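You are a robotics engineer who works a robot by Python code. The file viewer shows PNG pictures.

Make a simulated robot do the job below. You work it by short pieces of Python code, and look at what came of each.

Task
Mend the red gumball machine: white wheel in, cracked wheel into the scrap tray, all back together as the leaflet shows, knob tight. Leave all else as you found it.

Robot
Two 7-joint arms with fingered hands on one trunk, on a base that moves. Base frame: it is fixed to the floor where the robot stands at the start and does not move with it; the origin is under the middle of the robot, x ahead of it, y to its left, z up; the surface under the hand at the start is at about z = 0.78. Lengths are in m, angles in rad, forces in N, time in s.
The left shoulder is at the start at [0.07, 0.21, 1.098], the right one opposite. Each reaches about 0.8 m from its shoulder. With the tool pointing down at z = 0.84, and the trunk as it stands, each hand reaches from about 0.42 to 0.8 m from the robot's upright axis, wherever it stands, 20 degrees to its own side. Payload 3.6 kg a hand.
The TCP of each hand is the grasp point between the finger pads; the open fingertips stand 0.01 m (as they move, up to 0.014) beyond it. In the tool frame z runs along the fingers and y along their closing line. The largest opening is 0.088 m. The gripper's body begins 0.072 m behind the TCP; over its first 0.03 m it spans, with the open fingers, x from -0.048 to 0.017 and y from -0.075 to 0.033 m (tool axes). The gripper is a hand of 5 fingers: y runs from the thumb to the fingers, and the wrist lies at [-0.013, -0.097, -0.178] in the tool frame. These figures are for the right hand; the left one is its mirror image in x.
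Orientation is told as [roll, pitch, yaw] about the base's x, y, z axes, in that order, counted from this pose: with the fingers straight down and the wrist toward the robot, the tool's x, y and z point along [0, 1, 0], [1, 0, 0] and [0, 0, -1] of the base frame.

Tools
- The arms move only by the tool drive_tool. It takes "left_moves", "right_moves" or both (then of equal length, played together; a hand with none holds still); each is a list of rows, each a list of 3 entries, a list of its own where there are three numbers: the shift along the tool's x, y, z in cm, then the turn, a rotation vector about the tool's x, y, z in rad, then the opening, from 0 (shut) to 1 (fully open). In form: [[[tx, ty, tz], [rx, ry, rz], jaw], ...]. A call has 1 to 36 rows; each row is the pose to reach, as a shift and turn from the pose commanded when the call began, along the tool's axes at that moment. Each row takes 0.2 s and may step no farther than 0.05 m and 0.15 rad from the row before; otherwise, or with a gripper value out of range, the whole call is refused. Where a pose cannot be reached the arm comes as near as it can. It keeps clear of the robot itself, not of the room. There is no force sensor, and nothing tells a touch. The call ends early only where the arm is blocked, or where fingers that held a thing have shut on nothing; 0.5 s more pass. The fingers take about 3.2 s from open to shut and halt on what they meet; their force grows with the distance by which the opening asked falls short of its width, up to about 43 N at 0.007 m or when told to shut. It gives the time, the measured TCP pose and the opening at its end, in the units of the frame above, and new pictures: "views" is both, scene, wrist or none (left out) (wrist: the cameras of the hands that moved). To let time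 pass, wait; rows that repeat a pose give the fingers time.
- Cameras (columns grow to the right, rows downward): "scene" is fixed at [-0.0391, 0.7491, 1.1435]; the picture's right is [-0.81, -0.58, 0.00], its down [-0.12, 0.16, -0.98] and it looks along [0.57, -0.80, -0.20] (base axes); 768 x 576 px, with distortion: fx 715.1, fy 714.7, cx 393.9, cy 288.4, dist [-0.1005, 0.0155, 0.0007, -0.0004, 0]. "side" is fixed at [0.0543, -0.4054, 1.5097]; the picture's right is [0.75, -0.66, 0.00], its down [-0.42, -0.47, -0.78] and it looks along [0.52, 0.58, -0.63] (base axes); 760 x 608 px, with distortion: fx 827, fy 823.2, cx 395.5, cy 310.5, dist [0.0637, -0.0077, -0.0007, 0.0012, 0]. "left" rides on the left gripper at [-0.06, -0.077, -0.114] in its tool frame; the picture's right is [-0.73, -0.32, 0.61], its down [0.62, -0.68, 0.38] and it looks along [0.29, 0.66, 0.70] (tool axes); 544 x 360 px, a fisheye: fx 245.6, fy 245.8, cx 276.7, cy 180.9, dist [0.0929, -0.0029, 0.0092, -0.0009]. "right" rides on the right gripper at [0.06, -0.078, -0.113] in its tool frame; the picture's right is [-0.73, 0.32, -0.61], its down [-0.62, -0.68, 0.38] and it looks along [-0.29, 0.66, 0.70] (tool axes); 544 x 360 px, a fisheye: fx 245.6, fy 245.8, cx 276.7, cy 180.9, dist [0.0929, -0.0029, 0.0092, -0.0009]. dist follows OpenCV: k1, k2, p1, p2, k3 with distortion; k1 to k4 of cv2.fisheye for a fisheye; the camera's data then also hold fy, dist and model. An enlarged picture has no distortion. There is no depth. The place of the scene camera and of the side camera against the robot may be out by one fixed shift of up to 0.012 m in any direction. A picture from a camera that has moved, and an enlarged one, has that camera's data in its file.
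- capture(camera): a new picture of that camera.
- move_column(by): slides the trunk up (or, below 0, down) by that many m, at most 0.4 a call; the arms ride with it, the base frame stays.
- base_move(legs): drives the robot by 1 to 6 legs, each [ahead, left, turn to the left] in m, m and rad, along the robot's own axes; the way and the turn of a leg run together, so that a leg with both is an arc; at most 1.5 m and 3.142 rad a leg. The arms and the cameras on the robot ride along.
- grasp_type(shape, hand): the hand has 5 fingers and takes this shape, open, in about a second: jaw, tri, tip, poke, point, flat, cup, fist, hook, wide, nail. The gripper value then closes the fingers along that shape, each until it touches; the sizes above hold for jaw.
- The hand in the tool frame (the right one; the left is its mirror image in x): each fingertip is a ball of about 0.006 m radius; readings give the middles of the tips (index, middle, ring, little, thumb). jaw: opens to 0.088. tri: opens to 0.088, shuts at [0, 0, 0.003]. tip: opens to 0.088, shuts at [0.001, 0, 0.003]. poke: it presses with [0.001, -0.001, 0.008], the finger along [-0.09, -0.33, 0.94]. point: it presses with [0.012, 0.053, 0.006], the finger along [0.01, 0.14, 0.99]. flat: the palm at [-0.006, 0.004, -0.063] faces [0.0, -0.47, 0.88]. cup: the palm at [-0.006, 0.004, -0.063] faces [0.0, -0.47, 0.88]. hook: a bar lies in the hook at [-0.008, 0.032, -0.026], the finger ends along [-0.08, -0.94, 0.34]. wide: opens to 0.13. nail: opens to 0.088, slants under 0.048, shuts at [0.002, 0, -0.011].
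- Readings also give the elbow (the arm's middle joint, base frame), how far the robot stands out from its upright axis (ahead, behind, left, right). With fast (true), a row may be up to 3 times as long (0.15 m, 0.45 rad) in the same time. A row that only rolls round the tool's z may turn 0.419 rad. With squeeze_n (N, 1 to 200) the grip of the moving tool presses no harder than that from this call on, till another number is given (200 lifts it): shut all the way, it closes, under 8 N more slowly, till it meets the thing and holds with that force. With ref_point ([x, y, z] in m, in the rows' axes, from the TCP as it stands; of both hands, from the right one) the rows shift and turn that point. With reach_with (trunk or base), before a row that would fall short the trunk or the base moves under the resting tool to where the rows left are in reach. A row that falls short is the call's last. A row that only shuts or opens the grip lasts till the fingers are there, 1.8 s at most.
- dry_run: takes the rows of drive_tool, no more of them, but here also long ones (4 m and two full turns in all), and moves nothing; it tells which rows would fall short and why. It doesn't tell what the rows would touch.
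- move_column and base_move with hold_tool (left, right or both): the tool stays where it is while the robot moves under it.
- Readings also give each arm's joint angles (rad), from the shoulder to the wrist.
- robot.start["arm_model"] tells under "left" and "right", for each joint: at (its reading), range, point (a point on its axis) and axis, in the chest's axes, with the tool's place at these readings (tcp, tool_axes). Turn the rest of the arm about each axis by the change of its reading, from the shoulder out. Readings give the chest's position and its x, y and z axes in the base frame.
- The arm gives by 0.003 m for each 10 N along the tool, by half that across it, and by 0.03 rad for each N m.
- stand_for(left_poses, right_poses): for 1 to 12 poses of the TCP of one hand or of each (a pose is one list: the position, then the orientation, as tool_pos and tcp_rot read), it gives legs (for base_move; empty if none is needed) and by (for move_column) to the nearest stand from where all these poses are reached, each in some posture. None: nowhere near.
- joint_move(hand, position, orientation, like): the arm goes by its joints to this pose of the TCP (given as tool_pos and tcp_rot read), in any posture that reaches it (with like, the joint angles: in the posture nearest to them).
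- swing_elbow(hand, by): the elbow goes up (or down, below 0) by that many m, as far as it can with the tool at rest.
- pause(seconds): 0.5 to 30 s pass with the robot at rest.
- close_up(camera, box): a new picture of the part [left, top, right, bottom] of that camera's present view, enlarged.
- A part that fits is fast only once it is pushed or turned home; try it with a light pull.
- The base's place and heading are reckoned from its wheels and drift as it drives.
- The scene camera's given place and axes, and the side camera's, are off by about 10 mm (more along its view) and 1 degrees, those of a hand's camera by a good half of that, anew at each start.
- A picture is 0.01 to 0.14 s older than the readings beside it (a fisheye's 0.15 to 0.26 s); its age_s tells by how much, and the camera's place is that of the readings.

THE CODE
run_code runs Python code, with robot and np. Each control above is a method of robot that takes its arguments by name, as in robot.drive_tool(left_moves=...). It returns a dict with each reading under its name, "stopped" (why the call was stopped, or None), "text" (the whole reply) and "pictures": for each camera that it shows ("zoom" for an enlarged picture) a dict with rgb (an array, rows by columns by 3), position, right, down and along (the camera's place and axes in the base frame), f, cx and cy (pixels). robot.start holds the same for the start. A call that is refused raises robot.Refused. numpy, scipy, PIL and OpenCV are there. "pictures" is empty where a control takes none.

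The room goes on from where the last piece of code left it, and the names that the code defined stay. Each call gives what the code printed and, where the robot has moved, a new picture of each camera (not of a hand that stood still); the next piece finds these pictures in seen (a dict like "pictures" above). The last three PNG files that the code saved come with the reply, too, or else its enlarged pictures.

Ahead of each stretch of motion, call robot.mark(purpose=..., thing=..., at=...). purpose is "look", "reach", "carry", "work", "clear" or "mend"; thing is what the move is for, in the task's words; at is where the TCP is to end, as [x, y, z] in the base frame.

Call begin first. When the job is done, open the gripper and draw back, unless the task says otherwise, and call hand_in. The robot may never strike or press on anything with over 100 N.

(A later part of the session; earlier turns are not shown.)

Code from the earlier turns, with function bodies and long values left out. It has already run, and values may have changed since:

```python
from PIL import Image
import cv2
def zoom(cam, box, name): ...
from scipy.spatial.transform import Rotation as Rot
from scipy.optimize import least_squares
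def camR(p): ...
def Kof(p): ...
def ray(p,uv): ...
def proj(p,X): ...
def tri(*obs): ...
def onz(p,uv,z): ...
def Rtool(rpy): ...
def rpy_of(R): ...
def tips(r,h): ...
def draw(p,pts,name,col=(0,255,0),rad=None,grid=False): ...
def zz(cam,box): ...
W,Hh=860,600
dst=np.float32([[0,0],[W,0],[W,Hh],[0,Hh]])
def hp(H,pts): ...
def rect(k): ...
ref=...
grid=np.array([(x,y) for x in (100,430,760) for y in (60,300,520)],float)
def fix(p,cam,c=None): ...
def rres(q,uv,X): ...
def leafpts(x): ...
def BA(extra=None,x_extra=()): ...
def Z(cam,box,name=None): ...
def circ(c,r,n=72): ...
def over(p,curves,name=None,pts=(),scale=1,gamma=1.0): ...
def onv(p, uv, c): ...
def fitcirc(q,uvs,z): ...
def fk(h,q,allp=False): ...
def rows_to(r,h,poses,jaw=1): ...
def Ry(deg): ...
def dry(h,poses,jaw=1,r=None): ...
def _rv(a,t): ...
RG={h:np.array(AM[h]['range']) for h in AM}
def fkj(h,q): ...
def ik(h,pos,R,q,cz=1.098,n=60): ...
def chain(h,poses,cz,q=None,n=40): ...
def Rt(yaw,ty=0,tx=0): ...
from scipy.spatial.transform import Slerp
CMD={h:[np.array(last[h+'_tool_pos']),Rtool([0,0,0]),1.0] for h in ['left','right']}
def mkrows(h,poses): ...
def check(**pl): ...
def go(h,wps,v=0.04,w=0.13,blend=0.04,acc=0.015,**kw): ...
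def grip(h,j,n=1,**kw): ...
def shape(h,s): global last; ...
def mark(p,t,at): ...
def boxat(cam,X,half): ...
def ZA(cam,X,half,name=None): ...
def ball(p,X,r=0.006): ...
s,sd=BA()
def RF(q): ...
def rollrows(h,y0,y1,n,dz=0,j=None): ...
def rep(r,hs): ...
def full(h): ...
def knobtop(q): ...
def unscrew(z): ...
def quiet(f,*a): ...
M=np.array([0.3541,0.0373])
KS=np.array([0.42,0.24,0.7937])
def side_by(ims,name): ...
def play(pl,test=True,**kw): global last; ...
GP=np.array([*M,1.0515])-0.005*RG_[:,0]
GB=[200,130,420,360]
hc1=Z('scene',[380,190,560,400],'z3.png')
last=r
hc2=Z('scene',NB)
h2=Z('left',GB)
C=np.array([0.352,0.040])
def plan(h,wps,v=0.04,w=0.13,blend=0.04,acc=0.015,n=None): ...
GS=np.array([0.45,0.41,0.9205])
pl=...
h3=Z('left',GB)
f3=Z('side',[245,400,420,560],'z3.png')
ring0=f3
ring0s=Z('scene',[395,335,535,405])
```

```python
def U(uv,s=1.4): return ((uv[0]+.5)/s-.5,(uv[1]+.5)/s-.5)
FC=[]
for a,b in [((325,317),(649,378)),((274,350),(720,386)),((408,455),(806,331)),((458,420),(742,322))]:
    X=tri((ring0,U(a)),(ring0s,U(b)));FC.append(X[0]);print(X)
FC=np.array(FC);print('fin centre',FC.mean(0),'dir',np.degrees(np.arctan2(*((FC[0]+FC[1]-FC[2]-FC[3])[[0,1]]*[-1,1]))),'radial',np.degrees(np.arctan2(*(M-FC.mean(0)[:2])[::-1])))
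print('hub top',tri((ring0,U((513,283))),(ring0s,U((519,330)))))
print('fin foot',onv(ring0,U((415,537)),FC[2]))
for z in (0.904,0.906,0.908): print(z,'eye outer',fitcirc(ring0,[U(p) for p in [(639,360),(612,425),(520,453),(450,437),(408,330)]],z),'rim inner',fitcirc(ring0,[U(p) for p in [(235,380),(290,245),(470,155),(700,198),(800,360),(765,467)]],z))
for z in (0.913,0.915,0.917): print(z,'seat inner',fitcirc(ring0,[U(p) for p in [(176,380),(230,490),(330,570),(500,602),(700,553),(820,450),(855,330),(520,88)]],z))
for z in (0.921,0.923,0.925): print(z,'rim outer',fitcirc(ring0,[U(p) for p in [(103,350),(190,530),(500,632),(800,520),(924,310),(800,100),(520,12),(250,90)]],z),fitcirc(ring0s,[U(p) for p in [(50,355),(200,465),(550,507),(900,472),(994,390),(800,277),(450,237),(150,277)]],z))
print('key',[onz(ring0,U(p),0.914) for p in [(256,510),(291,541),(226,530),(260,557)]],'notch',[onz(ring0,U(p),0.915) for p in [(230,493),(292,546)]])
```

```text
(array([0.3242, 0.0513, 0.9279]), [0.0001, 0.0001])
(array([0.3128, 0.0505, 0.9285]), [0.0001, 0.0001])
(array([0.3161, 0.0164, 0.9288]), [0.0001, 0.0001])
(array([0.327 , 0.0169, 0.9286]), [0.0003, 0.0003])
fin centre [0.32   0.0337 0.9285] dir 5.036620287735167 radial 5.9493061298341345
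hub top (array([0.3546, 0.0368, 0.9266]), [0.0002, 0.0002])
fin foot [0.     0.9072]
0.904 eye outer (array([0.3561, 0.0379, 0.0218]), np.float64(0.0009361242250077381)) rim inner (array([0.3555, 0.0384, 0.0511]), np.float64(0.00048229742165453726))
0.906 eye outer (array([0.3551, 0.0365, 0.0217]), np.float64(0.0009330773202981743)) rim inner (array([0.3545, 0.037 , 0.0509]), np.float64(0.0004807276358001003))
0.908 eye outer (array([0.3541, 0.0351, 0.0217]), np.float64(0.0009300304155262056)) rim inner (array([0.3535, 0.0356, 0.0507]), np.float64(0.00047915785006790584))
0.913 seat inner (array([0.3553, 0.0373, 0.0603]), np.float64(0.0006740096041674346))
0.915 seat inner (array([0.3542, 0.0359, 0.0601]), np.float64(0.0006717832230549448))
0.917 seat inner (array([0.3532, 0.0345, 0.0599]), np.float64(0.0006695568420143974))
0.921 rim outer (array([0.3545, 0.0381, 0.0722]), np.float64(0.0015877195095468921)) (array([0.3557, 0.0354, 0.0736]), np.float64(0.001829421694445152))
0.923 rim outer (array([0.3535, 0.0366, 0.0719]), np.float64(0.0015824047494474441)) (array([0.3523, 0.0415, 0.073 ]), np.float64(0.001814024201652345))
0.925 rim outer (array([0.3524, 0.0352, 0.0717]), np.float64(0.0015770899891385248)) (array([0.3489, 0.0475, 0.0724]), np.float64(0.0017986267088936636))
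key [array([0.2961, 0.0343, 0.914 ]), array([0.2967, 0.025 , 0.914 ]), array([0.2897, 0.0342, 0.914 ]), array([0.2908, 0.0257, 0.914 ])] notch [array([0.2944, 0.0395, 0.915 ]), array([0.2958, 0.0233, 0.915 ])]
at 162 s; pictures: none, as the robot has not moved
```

```python
FIN=np.array([0.3200,0.0339]);MY=5.0
ex=np.array([np.cos(np.radians(MY)),np.sin(np.radians(MY)),0]);ey=np.array([-ex[1],ex[0],0])
def best(h,p,R,cz,n=10,seed=0):
    rs=np.random.RandomState(seed);out=[]
    for i in range(n):
        q0=last[h+'_joint angles'] if i==0 else rs.uniform(*RG[h].T)
        q,m,j,e,el=ik(h,p,R,q0,cz,70)
        if e<1e-3: out.append((round(float(m),2),j,i,np.round(q,2),np.round(el,2)))
    return sorted(out,key=lambda a:-a[0])[0] if out else None
for name,h,R,off in [('C-left','left',Rt(5,-40),0.009),('G-left','left',Rt(-85,-25),0),('C-right','right',Rt(5,40),-0.009)]:
    p=np.array([*FIN,0.919])+off*ey
    for dz,bx in [(0,0),(0.15,0),(0.25,0),(0,0.08),(0,0.12),(0,0.16),(-0.1,0.12)]:
        b=np.array([bx,0,0])
        print(name,dz,bx,chain(h,[(p+b+[0,0,0.21],R),(p+b+[0,0,0.1],R),(p+b+[0,0,0.05],R),(p+b,R)],1.098+dz),'| best',best(h,p+b,R,1.098+dz,6))
```

```text
C-left 0 0 -0.08(4) -0.29(4) -0.32(4) -0.29(4) | best (-0.29, 4, 0, array([ 0.7 ,  0.89, -1.06,  2.8 ,  0.4 , -1.46,  1.9 ]), array([0.21, 0.43, 0.94]))
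C-left 0.15 0 -0.32(4) -0.21(4) -0.10(4) 0.04(4) | best (0.04, 4, 0, array([ 0.07,  0.87, -1.  ,  2.47, -0.08, -0.98,  1.71]), array([0.1 , 0.43, 1.03]))
C-left 0.25 0 -0.23(4) 0.04(4) 0.20(4) 0.37(4) | best (0.37, 4, 0, array([-0.08,  0.76, -0.96,  2.15, -0.25, -0.68,  1.72]), array([0.06, 0.4 , 1.11]))
C-left 0 0.08 0.14(4) -0.03(4) -0.05(4) -0.03(4) | best (-0.03, 4, 0, array([ 0.94,  0.93, -1.15,  2.54,  0.57, -1.21,  1.87]), array([0.24, 0.44, 0.99]))
C-left 0 0.12 0.26(4) 0.11(4) 0.10(4) 0.11(4) | best (0.11, 4, 0, array([ 1.11,  0.93, -1.28,  2.4 ,  0.63, -1.08,  1.87]), array([0.25, 0.44, 1.02]))
C-left 0 0.16 0.39(6) 0.26(4) 0.25(4) 0.26(4) | best (0.26, 4, 0, array([ 1.28,  0.91, -1.43,  2.25,  0.69, -0.96,  1.87]), array([0.27, 0.43, 1.04]))
C-left -0.1 0.12 0.28(6) 0.24(4) 0.16(4) 0.11(4) | best (0.11, 4, 0, array([ 1.7 ,  0.95, -1.52,  2.4 ,  1.  , -1.05,  1.97]), array([0.27, 0.44, 1.03]))
G-left 0 0 0.14(6) 0.40(4) 0.36(4) 0.36(4) | best (0.36, 4, 0, array([ 1.66,  0.81, -1.76,  2.15,  2.14, -0.88, -0.25]), array([0.3 , 0.41, 1.11]))
G-left 0.15 0 0.37(4) 0.39(4) 0.45(4) 0.54(4) | best (0.54, 4, 0, array([ 1.27,  0.75, -1.8 ,  1.98,  1.87, -0.76, -0.4 ]), array([0.3 , 0.4 , 1.17]))
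G-left 0.25 0 0.38(4) 0.54(4) 0.65(4) 0.69(6) | best (0.69, 6, 0, array([ 1.02,  0.66, -1.76,  1.73,  1.82, -0.72, -0.61]), array([0.29, 0.37, 1.21]))
G-left 0 0.08 0.02(6) 0.28(6) 0.36(6) 0.42(6) | best (0.42, 6, 0, array([ 1.68,  0.69, -1.78,  1.81,  2.31, -0.99, -0.49]), array([0.32, 0.38, 1.12]))
G-left 0 0.12 -0.06(6) 0.22(6) 0.29(6) 0.35(6) | best (0.35, 6, 0, array([ 1.67,  0.62, -1.79,  1.62,  2.37, -1.07, -0.59]), array([0.33, 0.36, 1.12]))
G-left 0 0.16 -0.16(6) 0.14(6) 0.21(6) 0.26(6) | best (0.26, 6, 0, array([ 1.66,  0.52, -1.8 ,  1.41,  2.43, -1.15, -0.7 ]), array([0.35, 0.34, 1.12]))
G-left -0.1 0.12 -0.29(6) 0.05(6) 0.14(6) 0.22(6) | best (0.32, 6, 2, array([ 2.09,  0.54, -2.08,  1.6 , -0.36,  1.1 ,  2.43]), array([0.31, 0.35, 1.12]))
C-right 0 0 0.04(4) -0.14(4) -0.16(4) -0.14(4) | best (-0.14, 4, 0, array([ 1.59,  0.67, -1.86,  2.65, -2.73,  1.19, -0.73]), array([ 0.32, -0.38,  1.1 ]))
C-right 0.15 0 -0.16(4) -0.08(4) -0.21(5) -0.30(5) | best (-0.1, 3, 5, array([ 1.73,  0.09, -2.67,  2.37, -0.24, -1.22, -3.  ]), array([ 0.37, -0.23,  1.27]))
C-right 0.25 0 -0.09(4) -0.35(5) -0.38(5) -0.19(5) | best (-0.11, 3, 5, array([ 1.4 ,  0.15, -2.68,  2.06, -0.4 , -1.16, -3.07]), array([ 0.36, -0.24,  1.27]))
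C-right 0 0.08 0.26(4) 0.11(4) 0.09(4) 0.11(4) | best (0.11, 4, 0, array([ 1.51,  0.74, -1.72,  2.4 , -2.56,  0.97, -1.01]), array([ 0.31, -0.4 ,  1.08]))
C-right 0 0.12 0.39(4) 0.25(4) 0.23(4) 0.25(4) | best (0.25, 4, 0, array([ 1.49,  0.74, -1.68,  2.26, -2.48,  0.88, -1.14]), array([ 0.31, -0.4 ,  1.08]))
C-right 0 0.16 0.53(4) 0.40(4) 0.38(4) 0.40(4) | best (0.4, 4, 0, array([ 1.5 ,  0.71, -1.67,  2.11, -2.39,  0.8 , -1.25]), array([ 0.32, -0.39,  1.08]))
C-right -0.1 0.12 0.49(6) 0.37(4) 0.30(4) 0.25(4) | best (0.25, 4, 0, array([ 1.95,  0.72, -1.8 ,  2.26, -2.11,  0.8 , -1.12]), array([ 0.3 , -0.39,  1.09]))
at 162 s; pictures: none, as the robot has not moved
```

```python
WW=np.array([0.688,-0.233])
for bx,by in [(0.10,0),(0.12,0),(0.13,0.03),(0.14,0.06)]:
  b=np.array([bx,by,0])
  for dz in (0,-0.05):
    cz=1.098+dz;p=np.array([*FIN,0.921])+0.008*ey+b;R=Rt(5,-30)
    print(bx,by,dz,'ring',chain('left',[(p+[0,0,0.21],R),(p+[0,0,0.1],R),(p+[0,0,0.05],R),(p,R)],cz,n=25))
    print('   white',[(yw,chain('right',[(np.array([*WW,0.88])+b,Rt(yw,30)),(np.array([*WW,0.81])+b,Rt(yw,30))],cz,n=25)) for yw in (-40,-25,-10)])
    print('   mach',[(yw,chain('right',[(np.array([*M,z])+b,Rt(yw,30)) for z in (1.15,1.03,0.917)],cz,n=25)) for yw in (-10,15,35,55)])
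```

```text
0.1 0 0 ring -0.07(6) 0.09(4) 0.06(4) 0.06(4)
   white [(-40, '0.62(4) 0.38(4)'), (-25, '0.41(4) X'), (-10, 'X X')]
   mach [(-10, '0.42(6) 0.33(4) 0.30(4)'), (15, '0.55(6) 0.42(4) 0.39(4)'), (35, '0.51(6) 0.57(4) 0.55(4)'), (55, '0.19(7) 0.21(7) 0.14(7)')]
0.1 0 -0.05 ring -0.11(6) 0.16(4) 0.09(4) 0.06(4)
   white [(-40, '0.65(6) 0.58(4)'), (-25, '0.49(4) 0.32(4)'), (-10, 'X X')]
   mach [(-10, '0.36(6) 0.39(4) 0.30(4)'), (15, '0.48(6) 0.48(4) 0.38(4)'), (35, '0.42(6) 0.63(4) 0.54(4)'), (55, '0.17(7) 0.21(7) 0.18(7)')]
0.12 0 0 ring -0.06(6) 0.16(4) 0.13(4) 0.13(4)
   white [(-40, 'X X'), (-25, 'X X'), (-10, 'X X')]
   mach [(-10, '0.43(6) 0.40(4) 0.37(4)'), (15, '0.55(6) 0.49(4) 0.46(4)'), (35, '0.49(6) 0.66(4) 0.63(4)'), (55, '0.14(7) 0.15(7) 0.07(7)')]
0.12 0 -0.05 ring -0.10(6) 0.22(4) 0.16(4) 0.13(4)
   white [(-40, '0.19(4) X'), (-25, 'X X'), (-10, 'X X')]
   mach [(-10, '0.38(6) 0.46(4) 0.36(4)'), (15, '0.48(6) 0.55(4) 0.46(4)'), (35, '0.40(6) 0.61(7) 0.62(4)'), (55, '0.11(7) 0.15(7) 0.12(7)')]
0.13 0.03 0 ring -0.05(6) 0.17(4) 0.14(4) 0.14(4)
   white [(-40, 'X X'), (-25, 'X X'), (-10, 'X X')]
   mach [(-10, '0.44(6) 0.50(4) 0.44(6)'), (15, '0.57(6) 0.58(4) 0.55(4)'), (35, '0.50(6) 0.68(7) 0.71(4)'), (55, '0.14(7) 0.15(7) 0.08(7)')]
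0.13 0.03 -0.05 ring -0.09(6) 0.23(4) 0.17(4) 0.14(4)
   white [(-40, 'X X'), (-25, 'X X'), (-10, 'X X')]
   mach [(-10, '0.39(6) 0.49(6) 0.46(4)'), (15, '0.49(6) 0.64(4) 0.55(4)'), (35, '0.41(6) 0.63(6) 0.71(4)'), (55, '0.11(7) 0.16(7) 0.12(7)')]
0.14 0.06 0 ring -0.03(6) 0.19(4) 0.16(4) 0.17(4)
   white [(-40, 'X X'), (-25, 'X X'), (-10, 'X X')]
   mach [(-10, '0.45(6) 0.50(6) 0.45(6)'), (15, '0.57(6) 0.67(6) 0.65(4)'), (35, '0.51(6) 0.69(7) 0.78(7)'), (55, '0.13(7) 0.15(7) 0.08(7)')]
0.14 0.06 -0.05 ring -0.09(6) 0.26(4) 0.19(4) 0.16(4)
   white [(-40, 'X X'), (-25, 'X X'), (-10, 'X X')]
   mach [(-10, '0.40(6) 0.50(6) 0.48(6)'), (15, '0.50(6) 0.65(6) 0.64(4)'), (35, '0.41(6) 0.63(6) 0.75(7)'), (55, '0.09(7) 0.15(7) 0.12(7)')]
at 162 s; pictures: none, as the robot has not moved
```

```python
def Rz(a): return _rv(np.array([0,0,1.]),a)
QL=np.array(last['left_joint angles']);QR=np.array(last['right_joint angles'])
def mchain(h,poses,B,q):
    Rb=Rz(np.radians(B[2]));o=[]
    for i,(p,R) in enumerate(poses):
        q,m,j,e,el=ik(h,Rb.T@(np.array(p)-[B[0],B[1],0]),Rb.T@R,q,1.098+B[3],28 if i==0 else 16);o.append(m if e<1e-3 else -0.2-5*e)
    return o
def stand(B,show=False):
    p=np.array([*FIN,0.921])+0.008*ey;R=Rt(5,-30)
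    a=mchain('left',[(p+[0,0,z],R) for z in (0.205,0.07,0)],B,QL)
    b=mchain('right',[([*WW,0.81],Rt(-30,30))],B,QR)
    c=mchain('right',[([*M,z],Rt(30+B[2],30)) for z in (1.14,1.0,0.917)],B,QR)
    if show: print(B,np.round(a,2),np.round(b,2),np.round(c,2))
    return min(a+[b[0]-0.2]+c)
res=[]
for x in (-0.06,-0.09,-0.12,-0.15):
  for y in (0,-0.05):
    for hd in (0,12,24):
      for dz in (0,0.06,0.12):
        res.append((stand((x,y,hd,dz)),(x,y,hd,dz)))
res.sort(reverse=True)
for s_,B in res[:10]: stand(B,True)
for B in [(-0.1,0,0,0.08),(-0.1,0,0,0.12),(-0.12,0,0,0.1),(-0.1,-0.04,0,0.1),(-0.12,-0.04,0,0.1),(-0.12,-0.04,0,-0.05)]: stand(B,True)
```

```text
(-0.12, -0.05, 24, 0.06) [0.31 0.45 0.5 ] [0.76] [0.41 0.38 0.34]
(-0.09, -0.05, 24, 0.06) [0.3  0.33 0.38] [0.53] [0.47 0.37 0.42]
(-0.09, 0, 24, 0) [0.28 0.38 0.37] [0.75] [0.31 0.33 0.32]
(-0.12, -0.05, 24, 0) [0.28 0.46 0.45] [0.77] [0.36 0.39 0.37]
(-0.09, -0.05, 24, 0) [0.28 0.34 0.33] [0.62] [0.39 0.39 0.38]
(-0.12, -0.05, 24, 0.12) [0.32 0.49 0.58] [0.57] [0.41 0.35 0.28]
(-0.09, 0, 24, 0.06) [0.27 0.37 0.41] [0.69] [0.4  0.32 0.3 ]
(-0.09, -0.05, 24, 0.12) [0.29 0.37 0.46] [0.46] [0.4 0.4 0.5]
(-0.15, -0.05, 24, 0) [0.28 0.59 0.58] [0.75] [0.3  0.28 0.24]
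(-0.09, 0, 24, 0.12) [0.24 0.4  0.5 ] [0.72] [0.35 0.31 0.25]
(-0.1, 0, 0, 0.08) [0.01 0.07 0.14] [-0.43] [0.56 0.5  0.57]
(-0.1, 0, 0, 0.12) [0.   0.1  0.21] [-0.78] [0.52 0.52 0.63]
(-0.12, 0, 0, 0.1) [0.04 0.15 0.24] [-0.72] [0.62 0.59 0.68]
(-0.1, -0.04, 0, 0.1) [0.05 0.05 0.14] [-0.49] [0.6  0.57 0.65]
(-0.12, -0.04, 0, 0.1) [0.08 0.12 0.21] [-0.82] [0.68 0.65 0.73]
(-0.12, -0.04, 0, -0.05) [-0.03  0.15  0.1 ] [-0.34] [0.5  0.69 0.64]
at 162 s; pictures: none, as the robot has not moved
```

```python
for B in [(-0.10,-0.01,22,0),(-0.08,-0.02,20,0)]:
    stand(B,True)
    print(' knob',np.round(mchain('left',[([*M,1.097],Ry(y)) for y in range(-50,-171,-15)],B,QL),2),np.round(mchain('left',[([*M,1.097],Ry(y)) for y in range(-50,71,15)],B,QL),2))
    for dz in (0,0.1,0.15):
      B2=B[:3]+(dz,)
      print(' globe',dz,np.round(mchain('left',[(GS,Ry(-20)),([0.45,0.41,1.08],Ry(-20)),([0.375,0.2,1.262],Ry(-30)),([*M,1.27],Ry(-45)),([*M,1.055],Ry(-45))],B2,QL),2),
          'lid',np.round(mchain('left',[([0.256,0.307,0.8],Ry(-20))],B2,QL),2),'knobpick',np.round(mchain('left',[(KS,Ry(-10))],B2,QL),2))
    B2=B[:3]+(0.1,)
    print(' knob+.1',np.round(mchain('left',[([*M,1.097],Ry(y)) for y in range(-50,-171,-15)],B2,QL),2),np.round(mchain('left',[([*M,1.097],Ry(y)) for y in range(-50,71,15)],B2,QL),2))
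    print(' tray',[np.round(mchain('right',[([0.392,-0.297,0.815],Rt(y,30))],B,QR),2) for y in (-30,0,20)])
```

```text
(-0.1, -0.01, 22, 0) [0.26 0.38 0.37] [0.79] [0.35 0.39 0.38]
 knob [ 0.27  0.37  0.28  0.12 -0.07 -0.28 -0.52 -0.22 -0.29] [ 0.27  0.49  0.51  0.44  0.36  0.26  0.16  0.03 -0.11]
 globe 0 [0.31 0.13 0.01 0.12 0.62] lid [0.37] knobpick [0.4]
 globe 0.1 [0.46 0.3  0.22 0.37 0.61] lid [0.57] knobpick [0.55]
 globe 0.15 [0.52 0.36 0.28 0.46 0.61] lid [0.71] knobpick [0.66]
 knob+.1 [ 0.41  0.53  0.45  0.3   0.12 -0.07 -0.26 -0.45 -0.63] [ 0.41  0.58  0.55  0.46  0.36  0.25  0.15  0.05 -0.04]
 tray [array([0.21]), array([0.28]), array([-0.31])]
(-0.08, -0.02, 20, 0) [0.23 0.26 0.26] [0.67] [0.41 0.33 0.32]
 knob [ 0.27  0.39  0.32  0.17 -0.   -0.19 -0.37 -0.56 -0.72] [ 0.27  0.49  0.5   0.43  0.35  0.27  0.17  0.07 -0.06]
 globe 0 [0.31 0.13 0.01 0.15 0.63] lid [0.3] knobpick [0.38]
 globe 0.1 [0.47 0.3  0.19 0.38 0.6 ] lid [0.5] knobpick [0.53]
 globe 0.15 [0.53 0.37 0.26 0.47 0.59] lid [0.64] knobpick [0.63]
 knob+.1 [ 0.4   0.55  0.49  0.35  0.18  0.01 -0.16 -0.32 -0.45] [0.4  0.58 0.55 0.49 0.41 0.32 0.21 0.11 0.03]
 tray [array([0.14]), array([0.38]), array([-0.27])]
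at 162 s; pictures: none, as the robot has not moved
```

```python
mark('clear','globe',[0.40,0.24,1.06])
go('left',[(GS+[0,0,0.08],None,None,0.025),([0.40,0.24,1.06],Rt(-10,-10),0.7)],blend=0.04)
RP=np.array([*FIN,0.9225])+0.0095*ey
mark('reach','ring',RP)
r=robot.base_move(legs=[[-0.09,0.0,0.37]],hold_tool='both');last=r
print(r['text'])
print({k:(v if k!='rgb' else v.shape) for k,v in r['pictures']['scene'].items()})
```

```text
t 164.7 None left [0.3998, 0.2387, 1.06] [-0.169, -0.003, -0.174] w 0.0902 err [-0.2 -1.3  0. ] [ 0.005 -0.004  0.001] chest [0.0028, 0.001, 1.0979]
time_s: 168.6
left_tool_pos: [0.3984, 0.2407, 1.0596]
left_tcp_rot: [-0.17, -0.003, -0.166]
left_grip_width: 0.0896
left_shape: wide
left_fingertips: [[-0.0048, 0.0508, 0.0019], [0.009, 0.0517, 0.0028], [0.0227, 0.0518, -0.0003], [0.0366, 0.0491, -0.0173], [-0.0002, -0.052, 0.0009]]
left_joint angles: [-0.841, 2.557, 1.004, 1.698, 2.03, -0.747, 0.463]
left_elbow: [0.0403, 0.4199, 1.2646]
right_tool_pos: [0.5613, -0.1096, 1.1183]
right_tcp_rot: [0.0, 0.003, 0.007]
right_grip_width: 0.0878
right_shape: jaw
right_fingertips: [[0.0052, 0.0488, 0.0023], [-0.009, 0.0498, 0.0039], [-0.0227, 0.0494, 0.0], [-0.0354, 0.048, -0.0164], [0.0002, -0.0505, 0.0009]]
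right_joint angles: [2.304, 0.949, -1.955, 1.606, -1.684, 1.415, -2.166]
right_elbow: [0.2873, -0.3449, 1.2276]
trunk travel left (down, up): [-0.634, 0.306]
robot x, y, heading: [-0.0866, -0.0183, 0.378]
stands out: [0.628, 0.267, 0.435, 0.518]
chest position: [-0.0843, -0.017, 1.098]
chest axes: [[0.9294, 0.3692, -0.0028], [-0.3692, 0.9294, 0.0006], [0.0028, 0.0005, 1.0]]
{'position': array([-0.0391,  0.7492,  1.1435]), 'right': array([-0.815 , -0.5795,  0.    ]), 'down': array([-0.115 ,  0.1617, -0.9801]), 'along': array([ 0.568 , -0.7988, -0.1984]), 'f': 715.1, 'cx': 393.9, 'cy': 288.4, 'fy': 714.7, 'dist': array([-0.1005,  0.0155,  0.0007, -0.0004,  0.    ]), 'model': 'radial', 'age_s': 0.112, 'rgb': (576, 768, 3)}
at 169 s; pictures: scene, right, left, side
```

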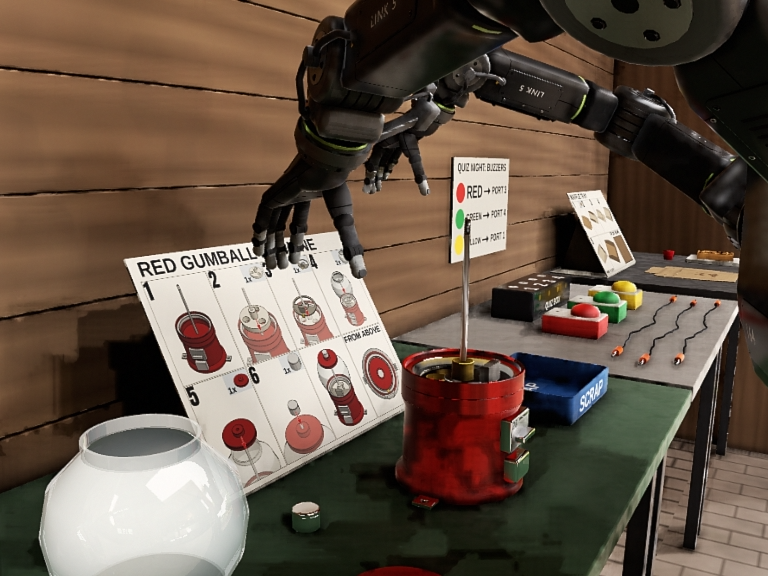

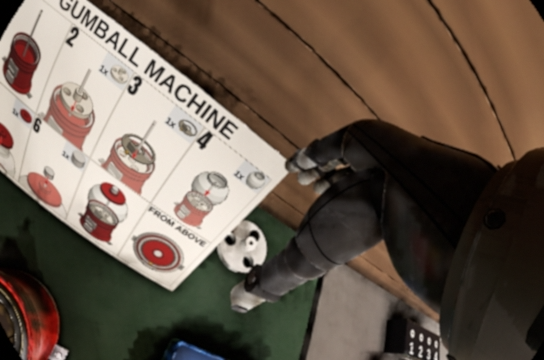

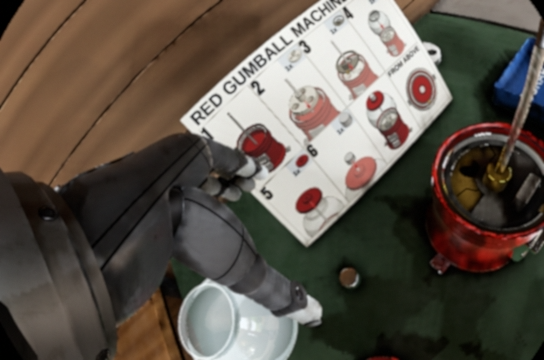

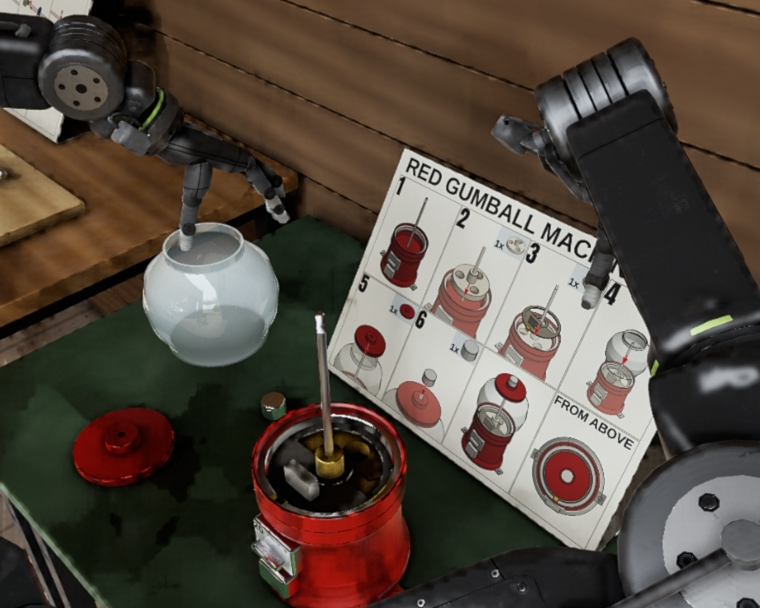

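```python
LX=s.x[24:32].copy()
def leaf3d(uv):
    R=Rot.from_rotvec(LX[3:6]).as_matrix();uv=np.array(uv,float)
    return LX[:3]+np.outer(uv[:,0]/W*LX[6],R@[0,-1,0])+np.outer(uv[:,1]/Hh*LX[7],R@[-0.5,0,-0.866])
def leafmatch(q):
    H=cv2.getPerspectiveTransform(np.float32(proj(q,leaf3d(dst))),dst);g=cv2.cvtColor(q['rgb'],cv2.COLOR_RGB2GRAY)
    for it in range(3):
        im=cv2.GaussianBlur(cv2.warpPerspective(g,H,(W,Hh),flags=cv2.INTER_CUBIC),(0,0),1.0);A=[];B=[];s_=24 if it==0 else 6
        for y in range(60,Hh-59,30):
            for x in range(60,W-59,30):
                t=ref[y-28:y+29,x-28:x+29]
                if t.std()<15: continue
                m=cv2.matchTemplate(im[y-28-s_:y+29+s_,x-28-s_:x+29+s_],t,cv2.TM_CCOEFF_NORMED);_,mx,_,l=cv2.minMaxLoc(m)
                if mx<0.85 or not(0<l[0]<2*s_ and 0<l[1]<2*s_): continue
                sub=lambda a,b,c:0.5*(a-c)/(a-2*b+c)
                A.append((x+l[0]-s_+sub(*m[l[1],l[0]-1:l[0]+2]),y+l[1]-s_+sub(*m[l[1]-1:l[1]+2,l[0]])));B.append((x,y))
        dH,inl=cv2.findHomography(np.float32(A),np.float32(B),cv2.RANSAC,2.0);H=dH@H
    return hp(np.linalg.inv(H),grid),int(inl.sum())
qr=Z('right',[0,0,300,300]);ql=Z('left',[175,0,460,250])
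obs=[(q,*leafmatch(q)) for q in (qr,ql)];print([o[2] for o in obs])
DR=np.zeros(3);DC=np.array([-0.087,-0.018,0])
def Dp(p,d=None):
    d=DR if d is None else d;return (np.array(p)-DC)@Rz(d[2]).T+DC+[d[0],d[1],0]
def Dcam(q,d=None):
    d=DR if d is None else d;q=dict(q);q['position']=Dp(q['position'],d)
    for k in ('right','down','along'): q[k]=Rz(d[2])@q[k]
    return q
def f(d,ob): return np.concatenate([rres(Dcam(q,d),uv,X) for q,uvs,n in ob for uv,X in zip(uvs,leaf3d(grid))])
for ob in (obs[:1],obs[1:],obs):
    so=least_squares(f,np.zeros(3),args=(ob,));print(so.x,np.abs(so.fun).mean())
DR=so.x
def Z(cam,box,name=None):
    q=fix(zz(cam,box),cam)
    if cam in('left','right'): q=Dcam(q)
    if name: Image.fromarray(q['rgb']).save(name)
    return q
def pose(r,h): return Dp(r[h+'_tool_pos']),Rz(DR[2])@Rtool(r[h+'_tcp_rot'])
def tips(r,h):
    p,R=pose(r,h);return p+np.array(r[h+'_fingertips'])@R.T
for h in('left','right'): print(h,pose(last,h)[0],rpy_of(pose(last,h)[1]),'cmd',CMD[h][0],rpy_of(CMD[h][1]))
t3=tips(last,'left')
for i,c in enumerate(['scene','side']):
    q=ZA(c,t3.mean(0),0.08);over(q,[ball(q,X) for X in t3],'z%d.png'%(i+1))
q=Z('left',[425,110,544,250]);over(q,[circ([*M,0.9266],0.013),circ([*M,0.922],0.0728),FC[[0,1,2,3,0]]],'z3.png',gamma=0.6,scale=1.4)
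```

```text
[354, 345]
[ 0.0001  0.0012 -0.0058] 0.00021522841534279757
[ 0.0001 -0.0002 -0.0036] 0.00026417127452977565
[ 0.0001  0.0006 -0.0048] 0.00027281607475633263
left [0.3997 0.2389 1.0596] [-0.17   -0.003  -0.1708] cmd [0.4  0.24 1.06] [-0.1745  0.     -0.1745]
right [ 0.5609 -0.1121  1.1183] [-0.      0.003   0.0022] cmd [ 0.5593 -0.1132  1.1186] [0. 0. 0.]
at 169 s; pictures: z1.png, z2.png, z3.png
```

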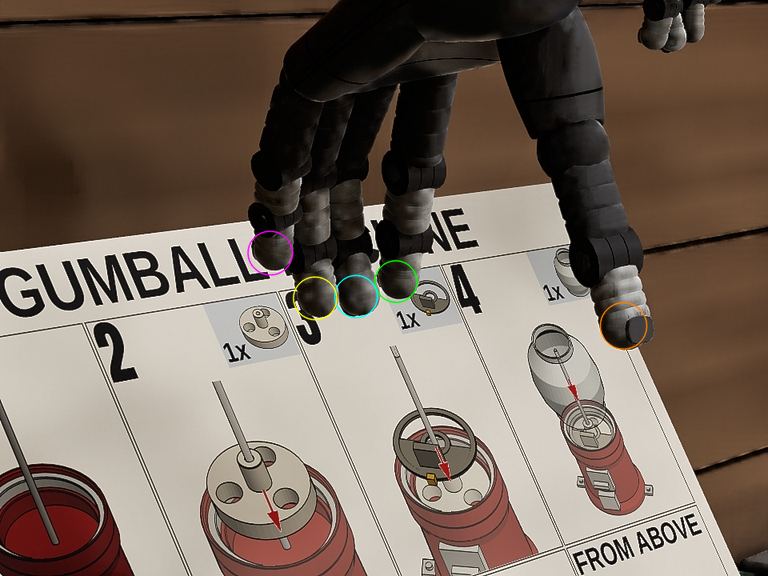

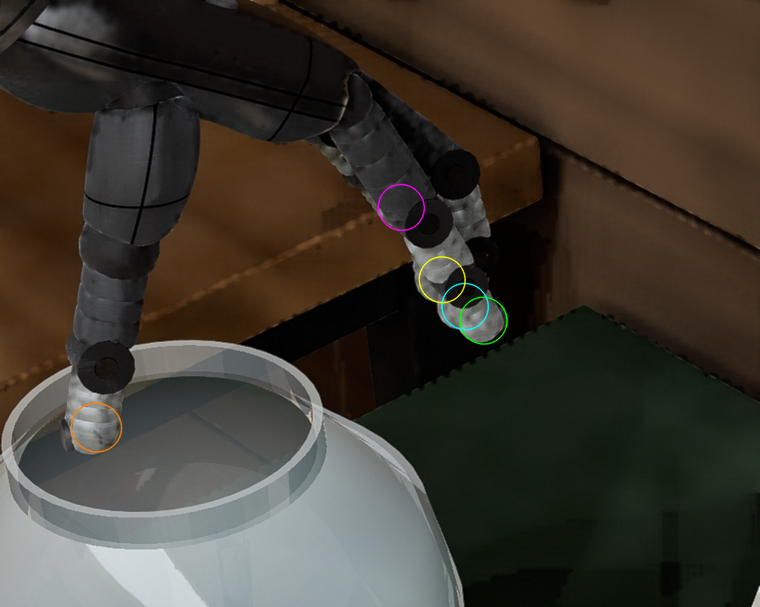

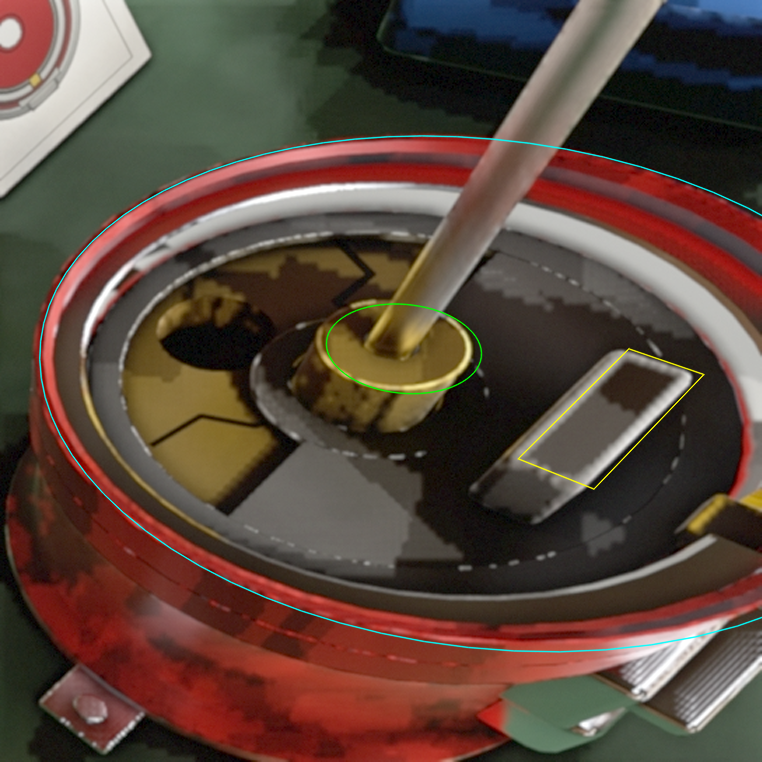

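```python
def rep(r,hs):
    for h in hs:
        p,R=pose(r,h);e=p-CMD[h][0];er=Rot.from_matrix(R@CMD[h][1].T).as_rotvec()
        print('t',r['time_s'],r['stopped'],h,p,'w',r[h+'_grip_width'],'err',np.round(e*1000,1),np.round(er,3),'chest',r['chest position'])
_play=play
def play(pl,test=True,**kw):
    try: return _play(pl,test,**kw)
    except RuntimeError as e:
        if 'stopped' in str(e):
            for h in pl: CMD[h][0],CMD[h][1]=pose(last,h)
        raise
RR_=Rt(5,-30)
mark('reach','ring',RP)
shape('left','tri')
go('left',[([0.315,0.12,1.02],RR_,0.27),(RP+[0,0,0.05]-0.006*ex+0.008*ey,None,0.2,0.025),(RP+[0,0,0.02]-0.001*ex,None,0.2,0.012)],blend=0.04);full('left')
def ringview(g=0.6):
    a=Z('side',[255,405,375,525]);b=Z('scene',[435,325,525,395]);c=Z('left',[225,160,345,280])
    for i,q in enumerate((a,b,c)): over(q,[ball(q,X) for X in tips(last,'left')[[0,1,4]]]+[FC[[0,1,2,3,0]],circ([*M,0.9266],0.013)],'z%d.png'%(i+1),gamma=g)
    T=tips(last,'left')[[0,1,4]]-[*FIN,0];print('tips radial,lateral,z',np.c_[T@ex,T@ey,T[:,2]])
    return a,b,c
v=ringview()
```

```text
t 169.5 None left [0.4    0.239  1.0595] w 0.0821 err [ 0.  -1.  -0.5] [ 0.004 -0.004  0.004] chest [-0.0842, -0.017, 1.098]
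DRY: left hand would fall short: row 14, 15, 16, 17, 18 (row 14: joint 1, 2 at its end (1 is at the shoulder); short by 0.015 m and 0.0 rad; another posture of the arm reaches the last pose; with reach_with the robot looks for a place from which the rows are in reach)
left fingertips at the last pose, as now bent (base frame): [[0.368, 0.043, 0.943], [0.367, 0.054, 0.935], [0.308, 0.084, 0.968], [0.305, 0.093, 0.967], [0.268, 0.04, 0.94]]
Traceback (most recent call last):
  File "code45", line 15, in <module>
    go('left',[([0.315,0.12,1.02],RR_,0.27),(RP+[0,0,0.05]-0.006*ex+0.008*ey,None,0.2,0.025),(RP+[0,0,0.02]-0.001*ex,None,0.2,0.012)],blend=0.04);full('left')
    ~~^^^^^^^^^^^^^^^^^^^^^^^^^^^^^^^^^^^^^^^^^^^^^^^^^^^^^^^^^^^^^^^^^^^^^^^^^^^^^^^^^^^^^^^^^^^^^^^^^^^^^^^^^^^^^^^^^^^^^^^^^^^^^^^^^^^^^^^^^^^
  File "code14", line 46, in go
    def go(h,wps,v=0.04,w=0.13,blend=0.04,acc=0.015,**kw): return play({h:plan(h,wps,v,w,blend,acc)},**kw)
                                                                  ~~~~^^^^^^^^^^^^^^^^^^^^^^^^^^^^^^^^^^^^
  File "code45", line 7, in play
    try: return _play(pl,test,**kw)
                ~~~~~^^^^^^^^^^^^^^
  File "code31", line 4, in play
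    if test and not check(**pl): raise RuntimeError('not in reach')
                                 ^^^^^^^^^^^^^^^^^^^^^^^^^^^^^^^^^^
RuntimeError: not in reach
at 170 s; pictures: scene, left, side
```

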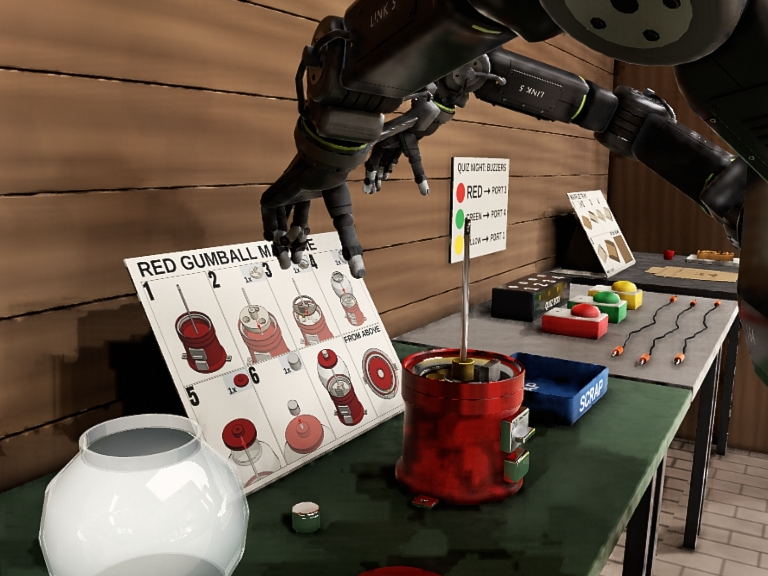

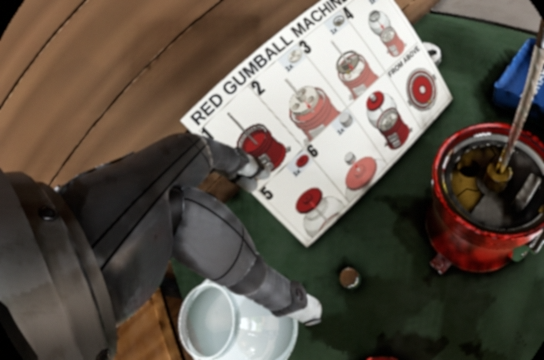

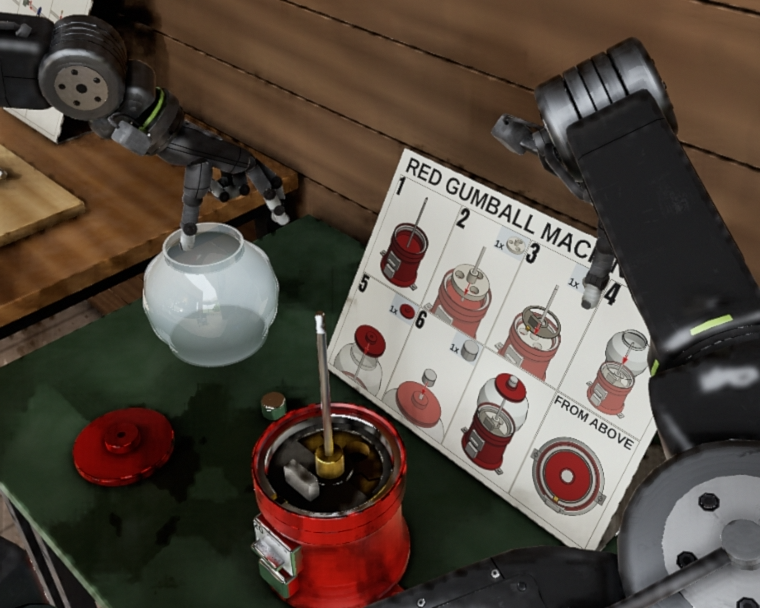

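```python
def chest():
    return Dp(last['chest position']),Rz(DR[2])@np.array(last['chest axes']).T
def ikw(h,p,R,q,n=60):
    c,A=chest();return ik(h,A.T@(np.array(p)-c)+[0.003,0,1.098],A.T@R,q,1.098,n)
def fkw(h,q):
    c,A=chest();x,R,J,P=fkj(h,q);return c+A@x,A@R,c+P@A.T
q0=np.array(last['left_joint angles'])
for P1 in ([0.30,0.14,1.04],[0.31,0.20,1.05]):
    q1,m,j,e,el=ikw('left',P1,RR_,[1.2,1.0,-1.3,2.1,0.8,-0.9,1.5]);print(P1,q1,m,j,e)
    for t in np.linspace(0,1,11):
        x,R,P=fkw('left',q0+(q1-q0)*t);print(' ',round(t,1),x,'z',np.round(R[:,2],2),'elbow',np.round(P[3],2),'wrist',np.round(P[5],2))
for z in (0,0.1,0.21): print(ikw('left',RP+[0,0,z],RR_,q1)[:4], ikw('left',RP+[0,0,z],RR_,q0)[:4])
```

```text
[0.3, 0.14, 1.04] [ 2.0152  0.8126 -1.7207  2.2631  1.3969 -0.8563  1.5209] 0.25016462980318144 4 1.9592942661532167e-16
  0.0 [0.398  0.2373 1.0624] z [-0.02 -0.17 -0.99] elbow [0.05 0.42 1.27] wrist [0.31 0.3  1.24]
  0.1 [0.3637 0.3615 1.1045] z [ 0.09 -0.11 -0.99] elbow [-0.04  0.44  1.29] wrist [0.25 0.38 1.27]
  0.2 [0.3079 0.4542 1.1273] z [ 0.2  -0.12 -0.97] elbow [-0.11  0.45  1.28] wrist [0.18 0.45 1.28]
  0.3 [0.2572 0.5076 1.1208] z [ 0.31 -0.2  -0.93] elbow [-0.17  0.47  1.24] wrist [0.12 0.5  1.27]
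  0.4 [0.2339 0.5202 1.0941] z [ 0.41 -0.33 -0.85] elbow [-0.2   0.48  1.19] wrist [0.08 0.52 1.23]
  0.5 [0.2436 0.4942 1.066 ] z [ 0.45 -0.47 -0.76] elbow [-0.2   0.49  1.13] wrist [0.08 0.52 1.19]
  0.6 [0.2742 0.4352 1.0518] z [ 0.44 -0.61 -0.67] elbow [-0.17  0.5   1.09] wrist [0.11 0.49 1.16]
  0.7 [0.3052 0.353  1.0536] z [ 0.35 -0.7  -0.62] elbow [-0.12  0.51  1.08] wrist [0.15 0.44 1.16]
  0.8 [0.32   0.2631 1.0605] z [ 0.22 -0.73 -0.65] elbow [-0.06  0.51  1.09] wrist [0.19 0.37 1.17]
  0.9 [0.3152 0.1855 1.0579] z [ 0.11 -0.66 -0.74] elbow [-0.01  0.5   1.13] wrist [0.2  0.3  1.18]
  1.0 [0.3  0.14 1.04] z [ 0.04 -0.5  -0.87] elbow [0.02 0.47 1.19] wrist [0.19 0.23 1.19]
[0.31, 0.2, 1.05] [ 2.0251  0.9506 -1.7405  2.1719  1.5794 -0.8371  1.2166] 0.3413329401861831 4 3.5885937504454016e-16
  0.0 [0.398  0.2373 1.0624] z [-0.02 -0.17 -0.99] elbow [0.05 0.42 1.27] wrist [0.31 0.3  1.24]
  0.1 [0.3654 0.3593 1.106 ] z [ 0.09 -0.1  -0.99] elbow [-0.03  0.44  1.29] wrist [0.25 0.38 1.27]
  0.2 [0.3101 0.4531 1.1327] z [ 0.19 -0.1  -0.98] elbow [-0.11  0.45  1.28] wrist [0.18 0.45 1.29]
  0.3 [0.2565 0.511  1.131 ] z [ 0.29 -0.17 -0.94] elbow [-0.17  0.46  1.25] wrist [0.12 0.5  1.28]
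  0.4 [0.2268 0.5311 1.1069] z [ 0.38 -0.28 -0.88] elbow [-0.21  0.47  1.2 ] wrist [0.08 0.53 1.24]
  0.5 [0.2293 0.5154 1.0773] z [ 0.44 -0.42 -0.79] elbow [-0.21  0.48  1.15] wrist [0.07 0.53 1.2 ]
  0.6 [0.256  0.4684 1.058 ] z [ 0.43 -0.56 -0.71] elbow [-0.19  0.5   1.11] wrist [0.1  0.52 1.17]
  0.7 [0.2889 0.3985 1.0541] z [ 0.36 -0.66 -0.66] elbow [-0.15  0.51  1.09] wrist [0.14 0.48 1.16]
  0.8 [0.3114 0.3187 1.0586] z [ 0.24 -0.69 -0.68] elbow [-0.09  0.51  1.1 ] wrist [0.17 0.42 1.17]
  0.9 [0.317  0.2465 1.0595] z [ 0.13 -0.64 -0.75] elbow [-0.05  0.51  1.13] wrist [0.2  0.35 1.19]
  1.0 [0.31 0.2  1.05] z [ 0.04 -0.5  -0.87] elbow [-0.01  0.49  1.18] wrist [0.2  0.29 1.2 ]
(array([ 1.8132,  0.4212, -1.9006,  2.2111,  0.7929, -0.8569,  2.0701]), np.float64(0.3022167863170666), 4, np.float64(3.1628003955961754e-16)) (array([-1.2116,  2.764 ,  1.131 ,  2.2115,  0.7658, -0.772 ,  2.1888]), np.float64(-0.19834807102964902), 2, np.float64(3.4711253254747895e-16))
(array([ 2.1138,  0.4421, -1.8388,  2.1843,  1.2093, -0.7903,  1.9237]), np.float64(0.3289348556414309), 4, np.float64(3.0282623906394023e-16)) (array([-1.0305,  2.6988,  1.3056,  2.1848,  1.2088, -0.7931,  1.9228]), np.float64(-0.13319249182183457), 2, np.float64(1.7397636345340083e-16))
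(array([ 2.3274,  0.4584, -1.7343,  2.0201,  1.6858, -0.8396,  1.6106]), np.float64(0.4931822032723119), 4, np.float64(3.4942510251190966e-16)) (array([-0.8191,  2.6824,  1.4128,  2.0206,  1.6823, -0.8444,  1.6118]), np.float64(-0.11680822166545646), 2, np.float64(1.8463723808781254e-16))
at 170 s; pictures: none, as the robot has not moved
```

```python
def Dinv(p): return (np.array(p)-DC-[DR[0],DR[1],0])@Rz(DR[2])+DC
def jmove(h,p,R,like):
    global last
    r=robot.joint_move(hand=h,position=[float(a) for a in Dinv(p)],orientation=[float(a) for a in rpy_of(Rz(-DR[2])@R)],like=[float(a) for a in like]);last=r
    CMD[h][0]=np.array(p,float);CMD[h][1]=R;rep(r,[h]);full(h)
mark('reach','ring',RP)
for P1 in ([0.31,0.19,1.06],[0.28,0.28,1.06],[0.25,0.36,1.06]):
    q1=ikw('left',P1,RR_,[1.2,1.0,-1.3,2.1,0.8,-0.9,1.5])[0]
    try:
        jmove('left',P1,RR_,q1);break
    except robot.Refused as e: print('refused',P1,e)
```

```text
t 174.3 None left [0.31   0.1891 1.06  ] w 0.0862 err [-0.  -0.9  0. ] [ 0.003  0.001 -0.   ] chest [-0.0846, -0.0169, 1.0975]
 q [2.009, 0.922, -1.676, 2.175, 1.573, -0.885, 1.262] elbow [-0.0062, 0.4851, 1.1819] 
 tips [[-0.0071, 0.0498, 0.0014], [0.0071, 0.0504, 0.0042], [0.0217, -0.0064, -0.0454], [0.0315, -0.0075, -0.0519], [-0.0005, -0.0508, 0.0011]] [-0.0866, -0.0183, 0.378]
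at 174 s; pictures: scene, left, side
```

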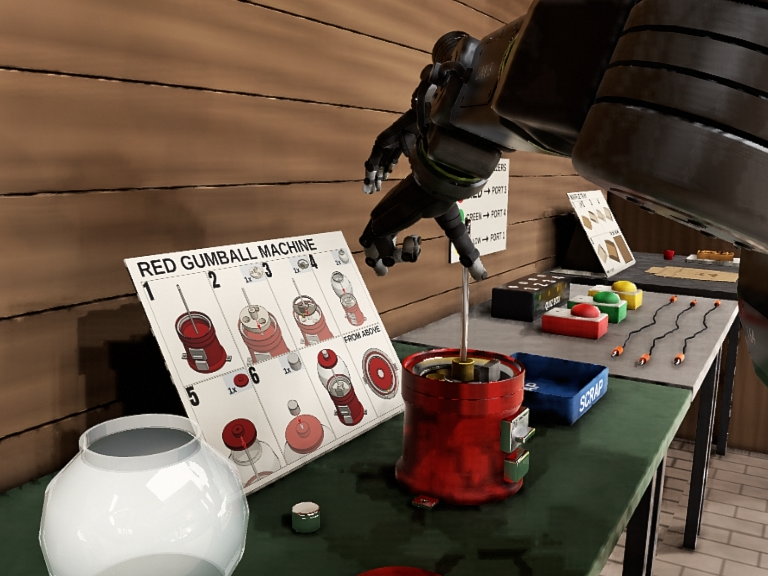

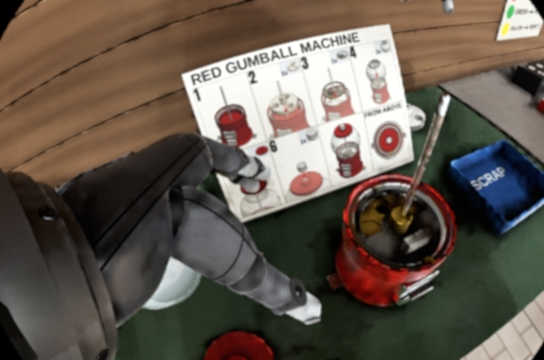

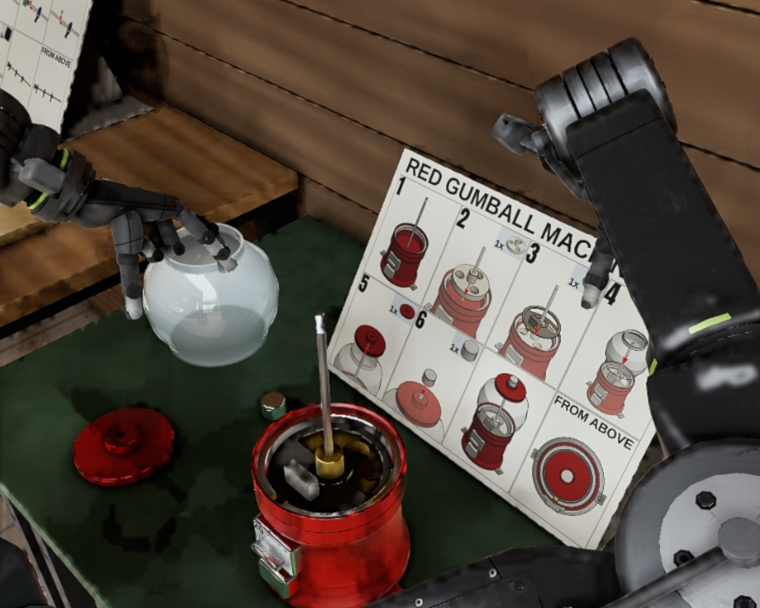

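```python
print('lift ok',check(left=[(RP+[0,0,0.03],RR_,0.2),(RP,RR_,0.2),(RP+[0,0,0.1],RR_,0.2),(RP+[0,0,0.215],RR_,0.2)]))
go('left',[([0.312,0.08,1.0],RR_,0.25),(RP+[0,0,0.045]-0.005*ex+0.005*ey,None,0.2,0.02),(RP+[0,0,0.02]-0.001*ex,None,0.2,0.012)],blend=0.04);full('left')
def ringview(g=0.6):
    a=Z('side',[255,405,375,525]);b=Z('scene',[435,325,525,395]);c=Z('left',[225,160,345,280])
    for i,q in enumerate((a,b,c)): over(q,[ball(q,X) for X in tips(last,'left')[[0,1,4]]]+[FC[[0,1,2,3,0]],circ([*M,0.9266],0.013)],'z%d.png'%(i+1),gamma=g)
    T=tips(last,'left')[[0,1,4]]-[*FIN,0];print('tips radial,lateral,z',np.c_[T@ex,T@ey,T[:,2]])
    return a,b,c
v=ringview()
```

```text
lift ok True
t 178.0 None left [0.319  0.0426 0.9422] w 0.0165 err [ 0.8 -0.6 -0.3] [ 0.002  0.003 -0.   ] chest [-0.084, -0.0174, 1.0982]
 q [1.768, 0.447, -1.78, 2.225, 0.874, -0.941, 1.974] elbow [0.1266, 0.4081, 1.1479] 
 tips [[-0.0066, 0.0138, 0.0031], [0.0072, 0.0144, 0.004], [0.0207, -0.0063, -0.0469], [0.0315, -0.0075, -0.0519], [0.0001, -0.0161, 0.0029]] [-0.0866, -0.0183, 0.378]
tips radial,lateral,z [[ 0.0136  0.0015  0.9428]
 [ 0.0141  0.013   0.9351]
 [-0.0164  0.0074  0.9397]]
at 178 s; pictures: scene, left, side, z1.png, z2.png, z3.png
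```

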